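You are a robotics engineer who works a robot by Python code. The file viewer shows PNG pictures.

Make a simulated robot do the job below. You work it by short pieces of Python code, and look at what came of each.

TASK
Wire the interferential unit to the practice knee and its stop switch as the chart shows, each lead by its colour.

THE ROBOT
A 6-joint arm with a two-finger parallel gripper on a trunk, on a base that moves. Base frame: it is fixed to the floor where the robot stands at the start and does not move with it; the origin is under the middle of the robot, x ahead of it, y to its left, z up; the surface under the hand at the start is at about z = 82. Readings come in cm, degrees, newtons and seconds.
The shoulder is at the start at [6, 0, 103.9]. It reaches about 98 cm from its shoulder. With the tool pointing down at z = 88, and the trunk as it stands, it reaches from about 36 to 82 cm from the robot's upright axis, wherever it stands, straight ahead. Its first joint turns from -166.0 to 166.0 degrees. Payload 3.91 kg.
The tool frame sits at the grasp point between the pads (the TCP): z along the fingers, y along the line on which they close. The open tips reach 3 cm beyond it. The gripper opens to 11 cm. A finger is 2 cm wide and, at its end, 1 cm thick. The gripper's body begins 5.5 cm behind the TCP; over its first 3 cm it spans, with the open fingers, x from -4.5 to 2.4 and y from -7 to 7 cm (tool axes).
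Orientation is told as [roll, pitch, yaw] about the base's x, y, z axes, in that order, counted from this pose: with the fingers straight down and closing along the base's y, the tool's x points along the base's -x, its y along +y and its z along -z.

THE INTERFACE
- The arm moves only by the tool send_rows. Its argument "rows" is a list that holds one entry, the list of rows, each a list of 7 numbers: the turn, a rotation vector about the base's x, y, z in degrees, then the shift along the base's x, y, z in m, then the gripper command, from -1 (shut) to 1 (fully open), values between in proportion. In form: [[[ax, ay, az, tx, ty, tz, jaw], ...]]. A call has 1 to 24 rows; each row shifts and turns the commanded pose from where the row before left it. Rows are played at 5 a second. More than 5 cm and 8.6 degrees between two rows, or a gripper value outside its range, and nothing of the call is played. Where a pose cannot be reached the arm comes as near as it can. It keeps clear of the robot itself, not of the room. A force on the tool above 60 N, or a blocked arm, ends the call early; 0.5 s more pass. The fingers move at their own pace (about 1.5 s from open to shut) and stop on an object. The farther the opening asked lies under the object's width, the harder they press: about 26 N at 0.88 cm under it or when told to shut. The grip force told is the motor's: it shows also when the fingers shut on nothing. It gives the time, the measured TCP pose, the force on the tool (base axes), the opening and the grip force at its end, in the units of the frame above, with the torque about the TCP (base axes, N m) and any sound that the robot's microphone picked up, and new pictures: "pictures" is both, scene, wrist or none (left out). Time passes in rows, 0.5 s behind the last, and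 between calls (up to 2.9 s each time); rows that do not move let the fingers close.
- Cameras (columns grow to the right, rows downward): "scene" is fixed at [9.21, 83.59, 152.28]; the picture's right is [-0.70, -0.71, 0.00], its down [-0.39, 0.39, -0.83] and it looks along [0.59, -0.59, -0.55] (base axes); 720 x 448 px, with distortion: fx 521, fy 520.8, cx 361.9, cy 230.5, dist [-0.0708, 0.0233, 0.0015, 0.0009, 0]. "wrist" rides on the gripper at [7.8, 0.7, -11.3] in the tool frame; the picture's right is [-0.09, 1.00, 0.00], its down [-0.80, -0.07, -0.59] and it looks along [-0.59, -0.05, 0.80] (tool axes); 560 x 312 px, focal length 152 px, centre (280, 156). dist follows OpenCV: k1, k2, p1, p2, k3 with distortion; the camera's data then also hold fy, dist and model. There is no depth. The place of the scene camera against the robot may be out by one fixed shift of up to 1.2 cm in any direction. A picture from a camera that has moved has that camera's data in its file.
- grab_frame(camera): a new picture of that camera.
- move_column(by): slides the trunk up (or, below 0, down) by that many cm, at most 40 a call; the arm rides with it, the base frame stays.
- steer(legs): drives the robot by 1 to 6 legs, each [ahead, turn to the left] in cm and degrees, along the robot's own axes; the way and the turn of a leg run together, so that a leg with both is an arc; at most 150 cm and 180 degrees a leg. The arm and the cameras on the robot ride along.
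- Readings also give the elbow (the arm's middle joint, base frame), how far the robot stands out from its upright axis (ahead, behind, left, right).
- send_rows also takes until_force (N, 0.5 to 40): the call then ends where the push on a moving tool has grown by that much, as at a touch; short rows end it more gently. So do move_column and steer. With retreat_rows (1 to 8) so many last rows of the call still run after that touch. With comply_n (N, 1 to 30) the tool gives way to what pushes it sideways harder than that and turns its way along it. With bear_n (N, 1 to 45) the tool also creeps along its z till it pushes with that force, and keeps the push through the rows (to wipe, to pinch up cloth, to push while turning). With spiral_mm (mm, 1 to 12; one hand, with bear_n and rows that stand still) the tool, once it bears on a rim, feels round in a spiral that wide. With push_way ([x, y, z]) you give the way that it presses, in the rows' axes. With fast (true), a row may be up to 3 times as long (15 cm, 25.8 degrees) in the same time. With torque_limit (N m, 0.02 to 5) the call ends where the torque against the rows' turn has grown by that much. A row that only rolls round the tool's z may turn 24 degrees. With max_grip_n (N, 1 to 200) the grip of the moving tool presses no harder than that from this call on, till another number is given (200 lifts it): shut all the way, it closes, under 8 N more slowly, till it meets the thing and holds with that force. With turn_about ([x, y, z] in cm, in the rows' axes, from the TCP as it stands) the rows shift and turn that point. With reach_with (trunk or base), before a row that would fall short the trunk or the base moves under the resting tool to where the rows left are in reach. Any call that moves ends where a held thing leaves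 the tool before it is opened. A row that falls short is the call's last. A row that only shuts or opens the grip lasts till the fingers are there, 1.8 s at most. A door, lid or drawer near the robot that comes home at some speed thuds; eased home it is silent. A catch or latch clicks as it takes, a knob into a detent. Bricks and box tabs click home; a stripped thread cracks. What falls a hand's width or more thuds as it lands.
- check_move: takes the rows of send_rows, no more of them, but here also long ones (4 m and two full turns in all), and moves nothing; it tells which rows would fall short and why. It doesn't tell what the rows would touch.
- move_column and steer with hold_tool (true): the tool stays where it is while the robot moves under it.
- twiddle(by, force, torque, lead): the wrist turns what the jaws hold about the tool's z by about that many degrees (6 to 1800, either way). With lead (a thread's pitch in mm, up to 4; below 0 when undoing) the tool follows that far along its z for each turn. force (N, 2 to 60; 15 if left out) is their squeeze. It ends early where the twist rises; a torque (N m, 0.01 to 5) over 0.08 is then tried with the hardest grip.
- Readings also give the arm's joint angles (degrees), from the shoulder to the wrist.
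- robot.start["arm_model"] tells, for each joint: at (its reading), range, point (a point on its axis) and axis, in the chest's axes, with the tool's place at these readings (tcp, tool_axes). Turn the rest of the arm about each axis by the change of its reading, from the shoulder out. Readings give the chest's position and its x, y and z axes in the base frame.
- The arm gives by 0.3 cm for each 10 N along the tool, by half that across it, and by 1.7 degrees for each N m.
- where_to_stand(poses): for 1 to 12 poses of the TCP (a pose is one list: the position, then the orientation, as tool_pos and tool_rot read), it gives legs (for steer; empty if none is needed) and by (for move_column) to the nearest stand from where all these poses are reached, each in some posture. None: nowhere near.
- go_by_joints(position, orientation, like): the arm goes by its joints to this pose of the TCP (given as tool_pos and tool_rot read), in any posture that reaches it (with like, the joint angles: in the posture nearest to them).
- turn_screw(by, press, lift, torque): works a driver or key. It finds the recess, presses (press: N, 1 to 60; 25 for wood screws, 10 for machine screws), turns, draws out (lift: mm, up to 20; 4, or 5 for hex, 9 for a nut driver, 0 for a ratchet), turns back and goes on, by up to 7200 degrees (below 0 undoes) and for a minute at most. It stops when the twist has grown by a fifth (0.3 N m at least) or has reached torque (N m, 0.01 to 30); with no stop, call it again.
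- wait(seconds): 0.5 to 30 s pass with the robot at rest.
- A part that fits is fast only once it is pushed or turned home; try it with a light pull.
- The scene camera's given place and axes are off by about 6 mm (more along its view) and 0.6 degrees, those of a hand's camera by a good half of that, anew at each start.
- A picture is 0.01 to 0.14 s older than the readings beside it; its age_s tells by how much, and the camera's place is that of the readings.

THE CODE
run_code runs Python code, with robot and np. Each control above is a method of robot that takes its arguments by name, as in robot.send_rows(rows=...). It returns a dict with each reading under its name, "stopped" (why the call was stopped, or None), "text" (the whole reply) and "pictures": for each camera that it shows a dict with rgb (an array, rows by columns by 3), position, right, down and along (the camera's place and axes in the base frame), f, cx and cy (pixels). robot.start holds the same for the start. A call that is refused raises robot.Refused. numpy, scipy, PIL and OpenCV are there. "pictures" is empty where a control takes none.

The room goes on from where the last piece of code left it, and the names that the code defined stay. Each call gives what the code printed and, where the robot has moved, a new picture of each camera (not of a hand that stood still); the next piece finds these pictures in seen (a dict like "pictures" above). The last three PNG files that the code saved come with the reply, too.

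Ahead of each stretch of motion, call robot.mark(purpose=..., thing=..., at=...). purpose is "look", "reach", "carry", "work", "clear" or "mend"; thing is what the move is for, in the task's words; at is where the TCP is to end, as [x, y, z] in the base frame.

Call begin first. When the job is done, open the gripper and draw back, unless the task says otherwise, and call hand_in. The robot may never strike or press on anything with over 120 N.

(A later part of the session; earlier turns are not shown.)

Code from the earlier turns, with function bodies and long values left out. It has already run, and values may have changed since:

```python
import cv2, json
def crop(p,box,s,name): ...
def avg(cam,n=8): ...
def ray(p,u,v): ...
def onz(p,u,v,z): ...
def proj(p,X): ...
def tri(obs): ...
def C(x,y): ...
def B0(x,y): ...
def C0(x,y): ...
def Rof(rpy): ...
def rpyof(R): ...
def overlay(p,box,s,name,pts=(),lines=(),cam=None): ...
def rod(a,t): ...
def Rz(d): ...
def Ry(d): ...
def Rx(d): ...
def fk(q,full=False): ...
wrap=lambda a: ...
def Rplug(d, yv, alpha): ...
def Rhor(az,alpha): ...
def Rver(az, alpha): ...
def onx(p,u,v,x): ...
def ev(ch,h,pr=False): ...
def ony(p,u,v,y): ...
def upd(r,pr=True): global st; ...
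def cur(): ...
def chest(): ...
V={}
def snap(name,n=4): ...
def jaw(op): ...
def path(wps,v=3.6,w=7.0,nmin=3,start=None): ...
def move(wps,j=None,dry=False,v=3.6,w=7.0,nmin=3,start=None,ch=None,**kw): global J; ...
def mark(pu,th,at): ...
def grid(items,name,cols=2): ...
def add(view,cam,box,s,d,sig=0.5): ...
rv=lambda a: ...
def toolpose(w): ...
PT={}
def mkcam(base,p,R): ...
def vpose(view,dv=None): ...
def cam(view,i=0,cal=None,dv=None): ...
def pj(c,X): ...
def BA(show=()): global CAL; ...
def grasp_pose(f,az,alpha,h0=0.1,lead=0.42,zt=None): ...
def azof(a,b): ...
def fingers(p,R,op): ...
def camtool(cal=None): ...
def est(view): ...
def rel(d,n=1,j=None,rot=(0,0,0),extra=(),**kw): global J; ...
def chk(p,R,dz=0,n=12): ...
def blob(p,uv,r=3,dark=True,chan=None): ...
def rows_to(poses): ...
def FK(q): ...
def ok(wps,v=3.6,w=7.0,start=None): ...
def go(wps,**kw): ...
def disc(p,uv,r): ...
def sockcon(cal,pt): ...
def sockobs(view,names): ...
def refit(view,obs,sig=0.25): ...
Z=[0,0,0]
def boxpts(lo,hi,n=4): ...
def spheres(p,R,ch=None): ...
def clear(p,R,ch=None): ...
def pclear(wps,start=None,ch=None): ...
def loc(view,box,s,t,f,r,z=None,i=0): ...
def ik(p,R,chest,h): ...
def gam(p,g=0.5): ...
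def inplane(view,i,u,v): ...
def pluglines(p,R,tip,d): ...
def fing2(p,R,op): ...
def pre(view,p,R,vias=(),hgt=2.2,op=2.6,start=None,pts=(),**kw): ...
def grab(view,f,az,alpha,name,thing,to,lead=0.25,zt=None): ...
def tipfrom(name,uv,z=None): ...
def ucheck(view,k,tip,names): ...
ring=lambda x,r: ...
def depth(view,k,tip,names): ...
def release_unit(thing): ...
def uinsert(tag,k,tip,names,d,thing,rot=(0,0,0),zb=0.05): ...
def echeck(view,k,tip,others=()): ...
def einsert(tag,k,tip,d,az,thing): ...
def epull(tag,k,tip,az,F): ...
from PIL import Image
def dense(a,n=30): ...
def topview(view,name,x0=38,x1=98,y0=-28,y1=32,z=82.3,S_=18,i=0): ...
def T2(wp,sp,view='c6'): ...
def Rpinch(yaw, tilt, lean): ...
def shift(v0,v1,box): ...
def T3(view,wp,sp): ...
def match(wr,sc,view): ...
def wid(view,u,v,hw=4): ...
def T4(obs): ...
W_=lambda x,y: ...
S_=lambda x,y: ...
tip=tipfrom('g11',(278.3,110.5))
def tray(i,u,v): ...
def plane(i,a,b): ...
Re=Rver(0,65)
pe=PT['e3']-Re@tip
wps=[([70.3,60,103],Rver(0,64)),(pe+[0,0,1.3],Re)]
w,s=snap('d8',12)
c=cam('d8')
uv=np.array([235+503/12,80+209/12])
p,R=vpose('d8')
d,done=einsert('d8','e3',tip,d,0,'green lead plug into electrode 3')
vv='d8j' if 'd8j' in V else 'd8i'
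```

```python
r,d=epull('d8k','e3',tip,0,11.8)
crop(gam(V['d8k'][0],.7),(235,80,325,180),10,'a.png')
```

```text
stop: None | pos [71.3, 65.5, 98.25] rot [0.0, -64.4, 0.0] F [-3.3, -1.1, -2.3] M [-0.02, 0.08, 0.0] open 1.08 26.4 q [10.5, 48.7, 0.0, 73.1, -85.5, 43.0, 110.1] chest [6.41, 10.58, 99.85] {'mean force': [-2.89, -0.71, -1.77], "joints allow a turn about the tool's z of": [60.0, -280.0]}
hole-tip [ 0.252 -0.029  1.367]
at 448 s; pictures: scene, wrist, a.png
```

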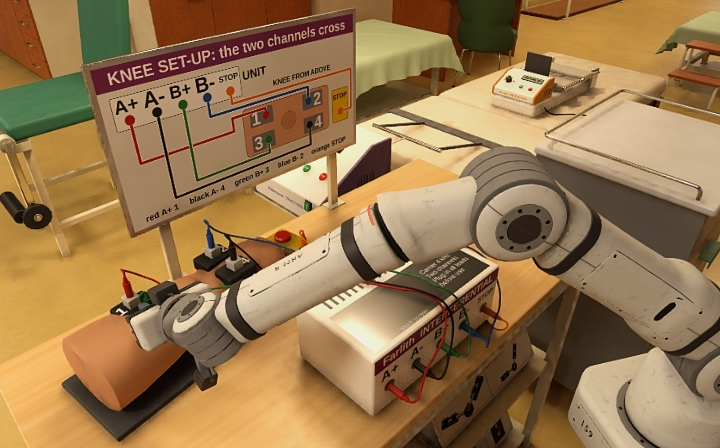

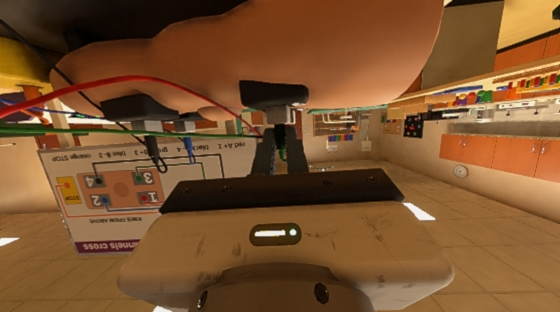

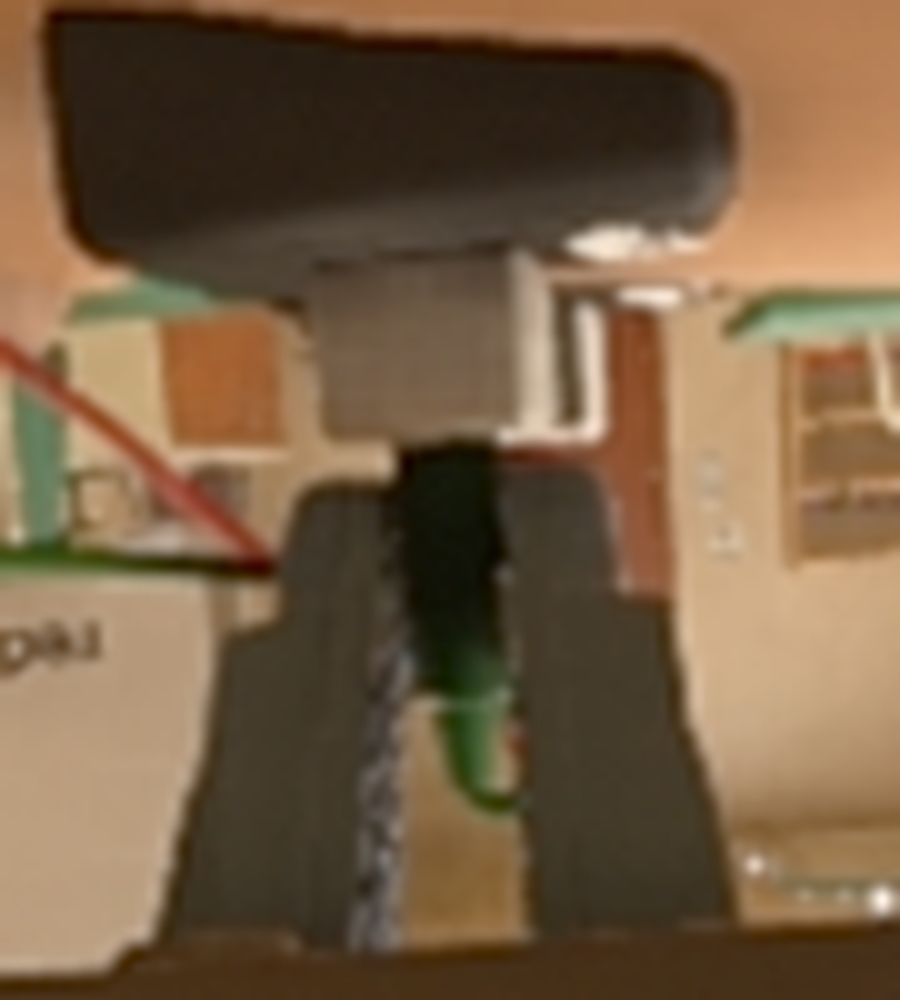

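```python
p,R=cur(); mark('clear','green lead plug at electrode 3',[52,50,116])
rel([-0.1,0,-0.08],1,j=jaw(2.2),extra=[Z,Z]); w0,s0=snap('d9',4)
r=rel([-4,0,1.0],4,until_force=3)
w,s=snap('d10',8); grid([(gam(w0,.7),(235,70,325,180),7),(gam(w,.7),(235,70,325,180),7)],'a.png'); crop(s,(90,230,230,370),8,'b.png')
```

```text
stop: None | pos [71.43, 65.29, 98.4] rot [0.0, -64.4, 0.0] F [-0.2, -0.6, -0.5] M [0.0, 0.01, -0.01] open 2.15 0.1 q [10.5, 48.5, 0.0, 73.3, -85.4, 43.0, 110.1] chest [6.42, 10.57, 99.86] {'mean force': [-0.33, -0.37, -0.22], "joints allow a turn about the tool's z of": [60.0, -280.0]}
stop: None | pos [67.33, 65.3, 99.44] rot [0.0, -64.5, -0.1] F [-0.1, -0.1, 0.3] M [-0.02, -0.03, -0.03] open 2.15 0.0 q [7.8, 44.1, 0.0, 80.1, -86.6, 45.1, 113.8] chest [6.41, 10.57, 99.86] {"joints allow a turn about the tool's z of": [50.0, -280.0]}
at 450 s; pictures: scene, wrist, a.png, b.png
```

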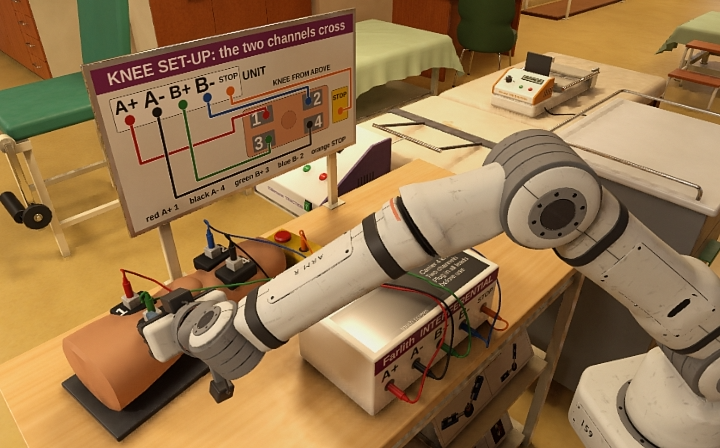

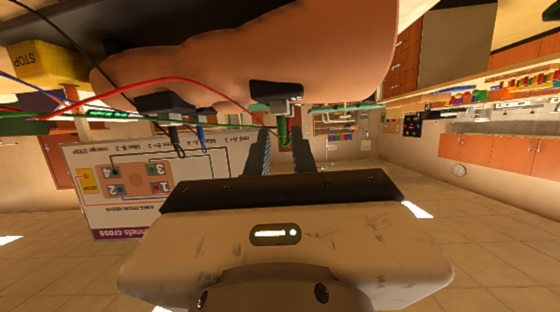

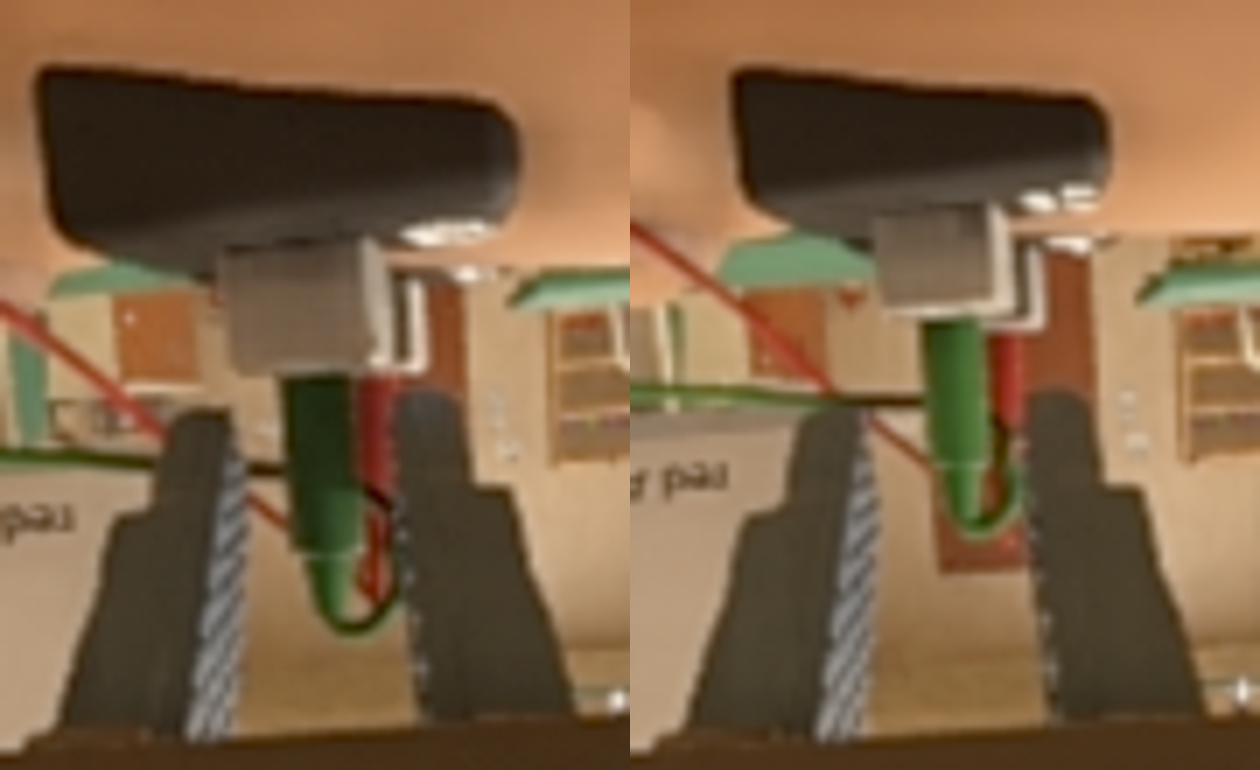

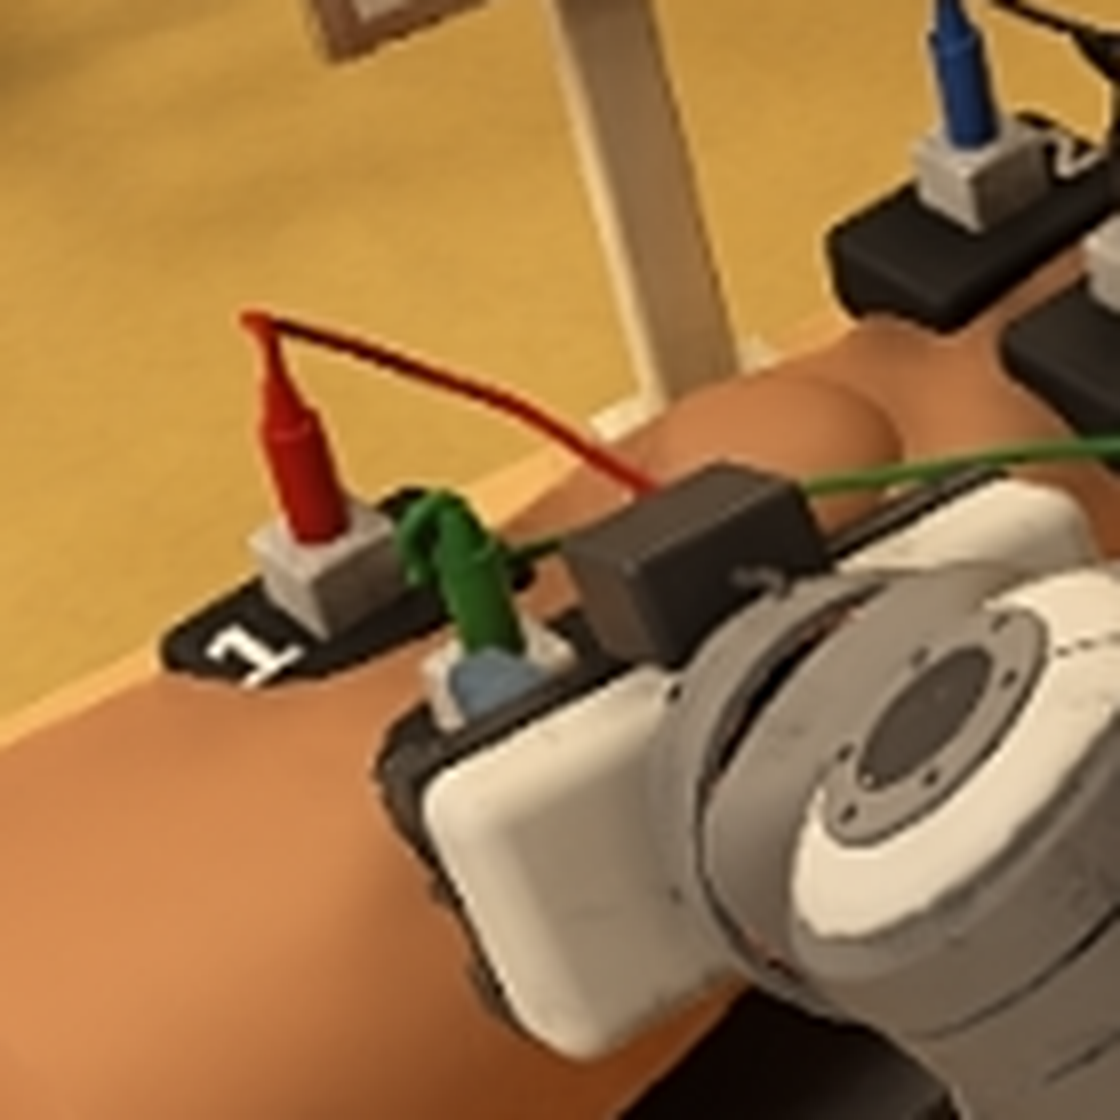

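```python
p,R=cur(); mark('clear','hand clear of the wired set-up',[54,36,124])
wps=[(p+[-3,-0.5,6],Rof([0,-58,2])),([58,52,118],Rof([0,-38,10])),([54,36,124],Rof([0,-20,15]))]
print(pclear(wps)); go(wps,j=1)
w,s=snap('end',24); crop(s,(50,190,530,440),3,'a.png')
grid([(gam(s,.75),(375,285,520,415),6),(gam(V['h9'][1],.75),(375,285,520,415),6)],'b.png'); crop(gam(s,.8),(100,205,345,350),6,'c.png')
print('unit',shift('v0','end',(355,352,380,420)),shift('v0','end',(290,300,330,365)),'knee',shift('v0','end',(55,335,125,440)))
# plugs against the pictures taken just after each was seated
for n,v0,X in (('A+','h8',PT['hA+']-[1.4,0,0]),('A-','h9',PT['hA-']-[1.4,0,0]),('B+','c0',PT['hB+']-[1.4,0,0]),('B-','c0',PT['hB-']-[1.4,0,0]),('ST','c0',PT['hST']-[1.4,0,0]),('sw','v32',PT['sw']+[0,0,1.4]),('e2','v54',PT['e2']+[0,0,1.4]),('e4','v61',PT['e4']+[0,0,1.4]),('e1','h11',PT['e1']+[0,0,1.4])):
    u,v=pj(cam('end',1),X).round().astype(int)
    try: print(n,shift(v0,'end',(u-8,v-9,u+8,v+9)))
    except Exception as e: print(n,'n/a')
```

```text
{}
rows 15 min margin 24.3
stop: None | pos [54.07, 36.1, 124.01] rot [-0.2, -20.3, 15.0] F [0.0, -0.2, 0.9] M [0.03, -0.02, 0.02] open 10.95 0.0 q [33.1, 1.7, 0.0, 88.8, -4.3, 69.7, 12.0] chest [6.4, 10.55, 99.86] {"joints allow a turn about the tool's z of": [160.0, -180.0]}
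err [0.07 0.1  0.01] [-0.104 -0.338 -0.069]
unit (array([ 0.02, -0.02], dtype=float32), 1.0) (array([0.02, 0.1 ], dtype=float32), 0.99) knee (array([ 0.01, -0.01], dtype=float32), 1.0)
A+ (array([-0.26, -0.1 ], dtype=float32), 0.92)
A- (array([-0.39, -0.29], dtype=float32), 0.89)
B+ (array([-0.12,  0.01], dtype=float32), 0.53)
B- (array([ 0.4 , -0.12], dtype=float32), 0.9)
ST (array([-2.25, -0.63], dtype=float32), 0.79)
sw (array([0.15, 0.31], dtype=float32), 0.74)
e2 (array([-0.06,  0.3 ], dtype=float32), 0.98)
e4 (array([0.11, 0.27], dtype=float32), 0.91)
e1 (array([-0.02,  0.11], dtype=float32), 1.0)
at 454 s; pictures: scene, wrist, a.png, b.png, c.png
```

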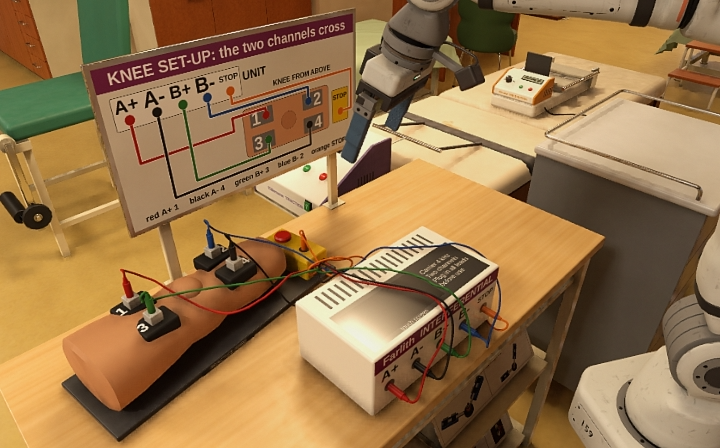

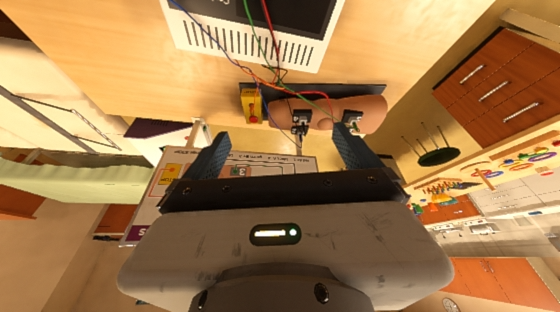

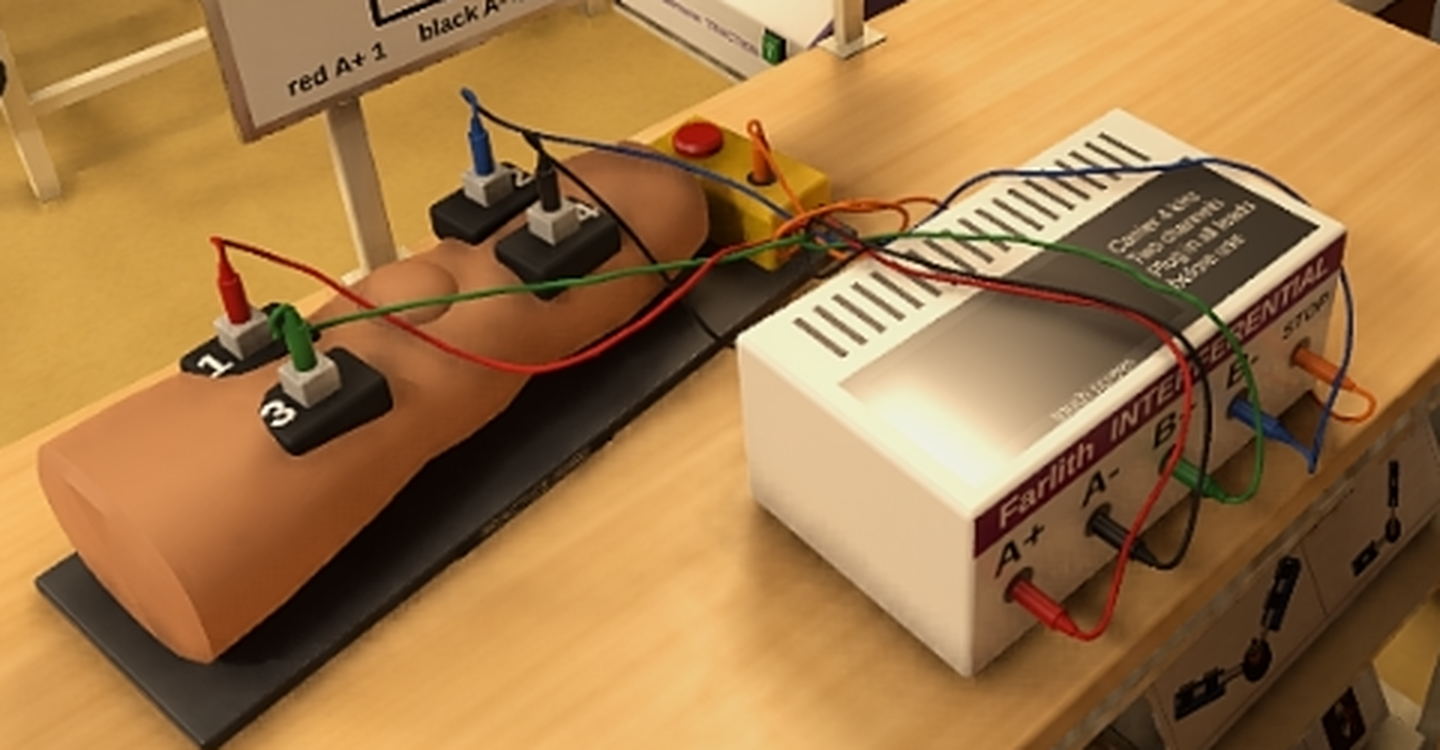

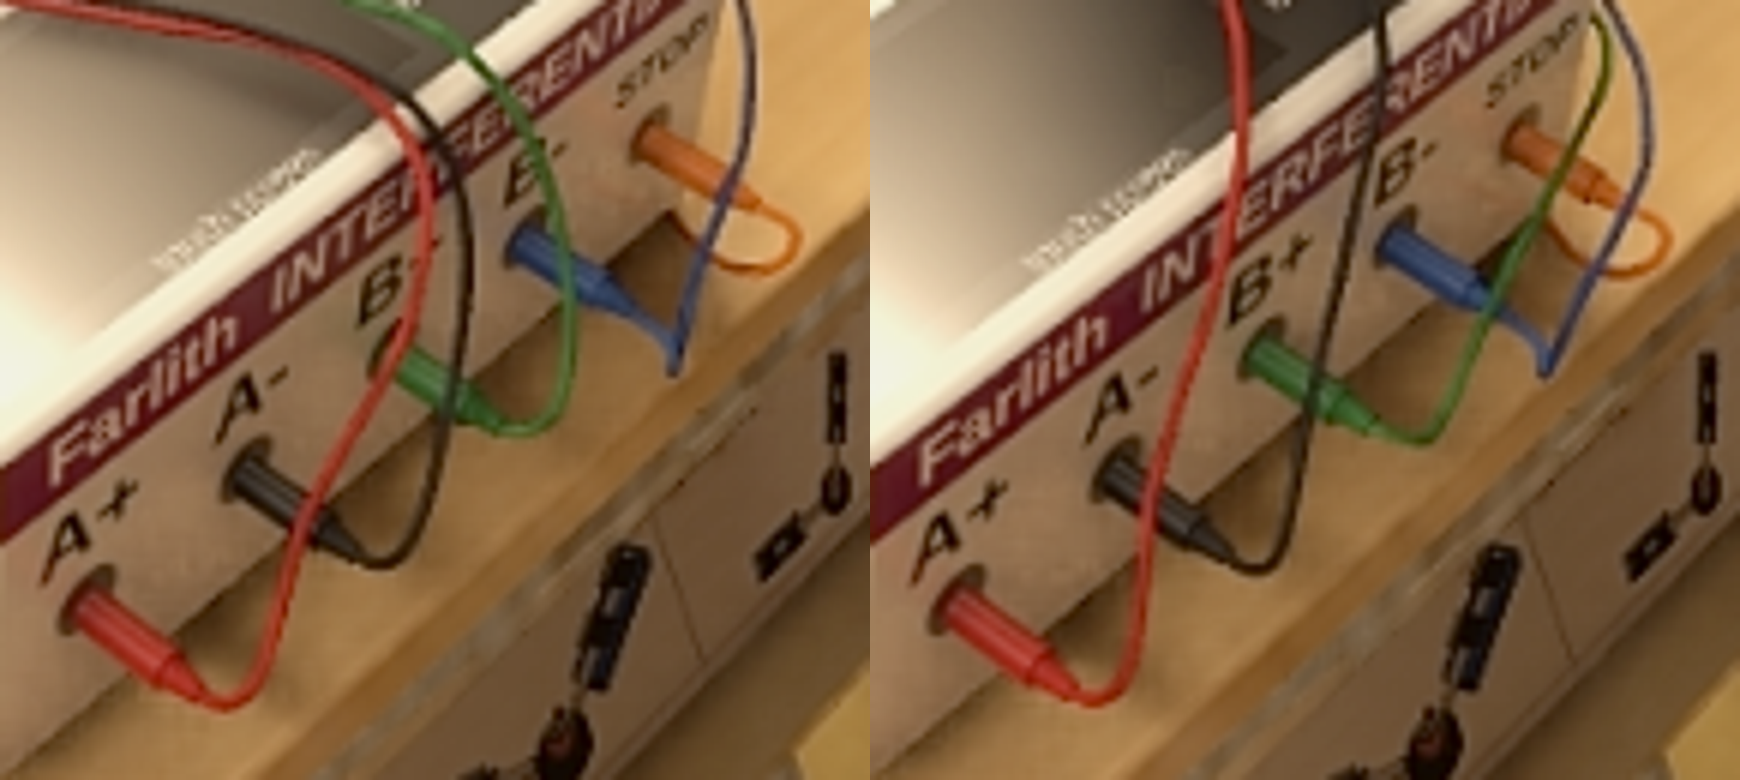

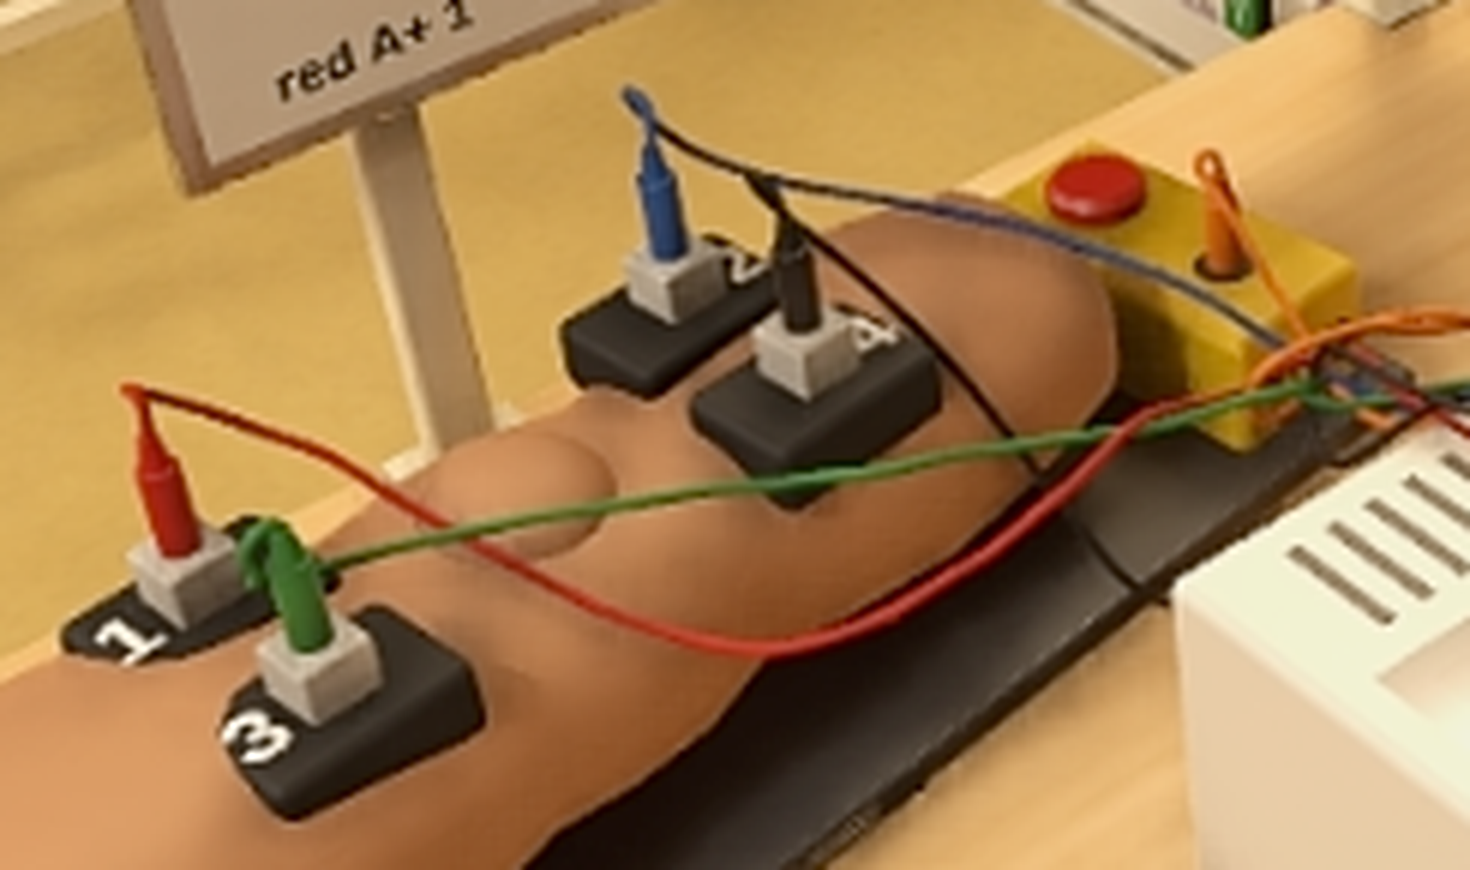

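```python
rows=[]
for n,v0,X in (('ST','v17',PT['hST']-[2,0,0]),('B+','v45',PT['hB+']-[2,0,0]),('sw','v32',PT['sw']+[0,0,2])):
    u,v=pj(cam('end',1),X).round().astype(int)
    rows.append(np.vstack([cv2.resize(V[k][1]['rgb'][v-15:v+15,u-16:u+16],None,fx=15,fy=15,interpolation=cv2.INTER_CUBIC) for k in (v0,'end')]))
Image.fromarray((255*(np.hstack(rows)/255.)**.7).astype('u1')).save('a.png')
```

```text
at 454 s; pictures: a.png
```

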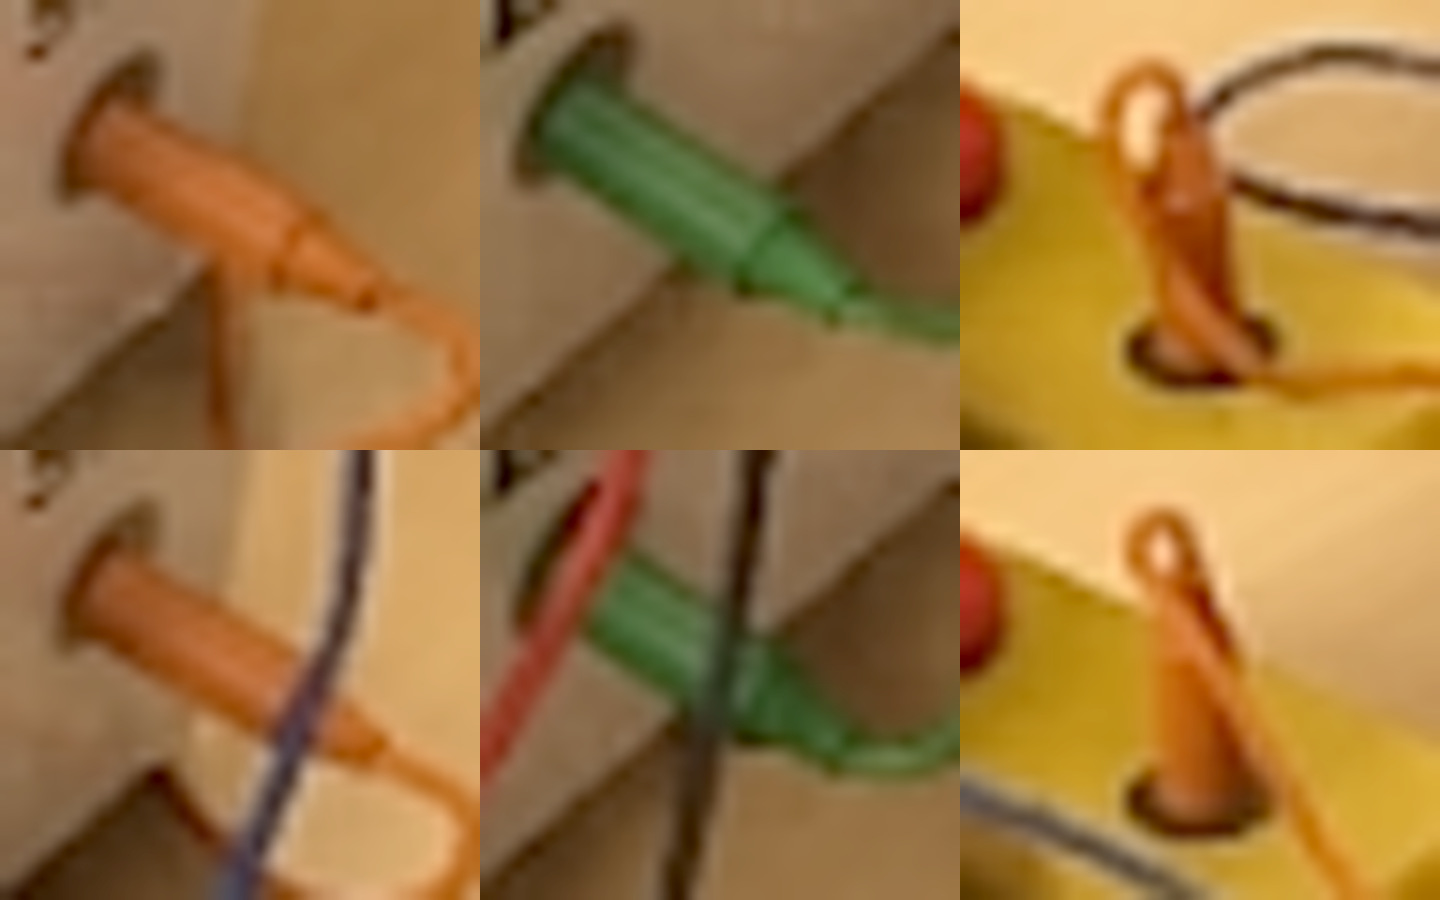

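Request:
hand_in()

```text
Handed in.
```

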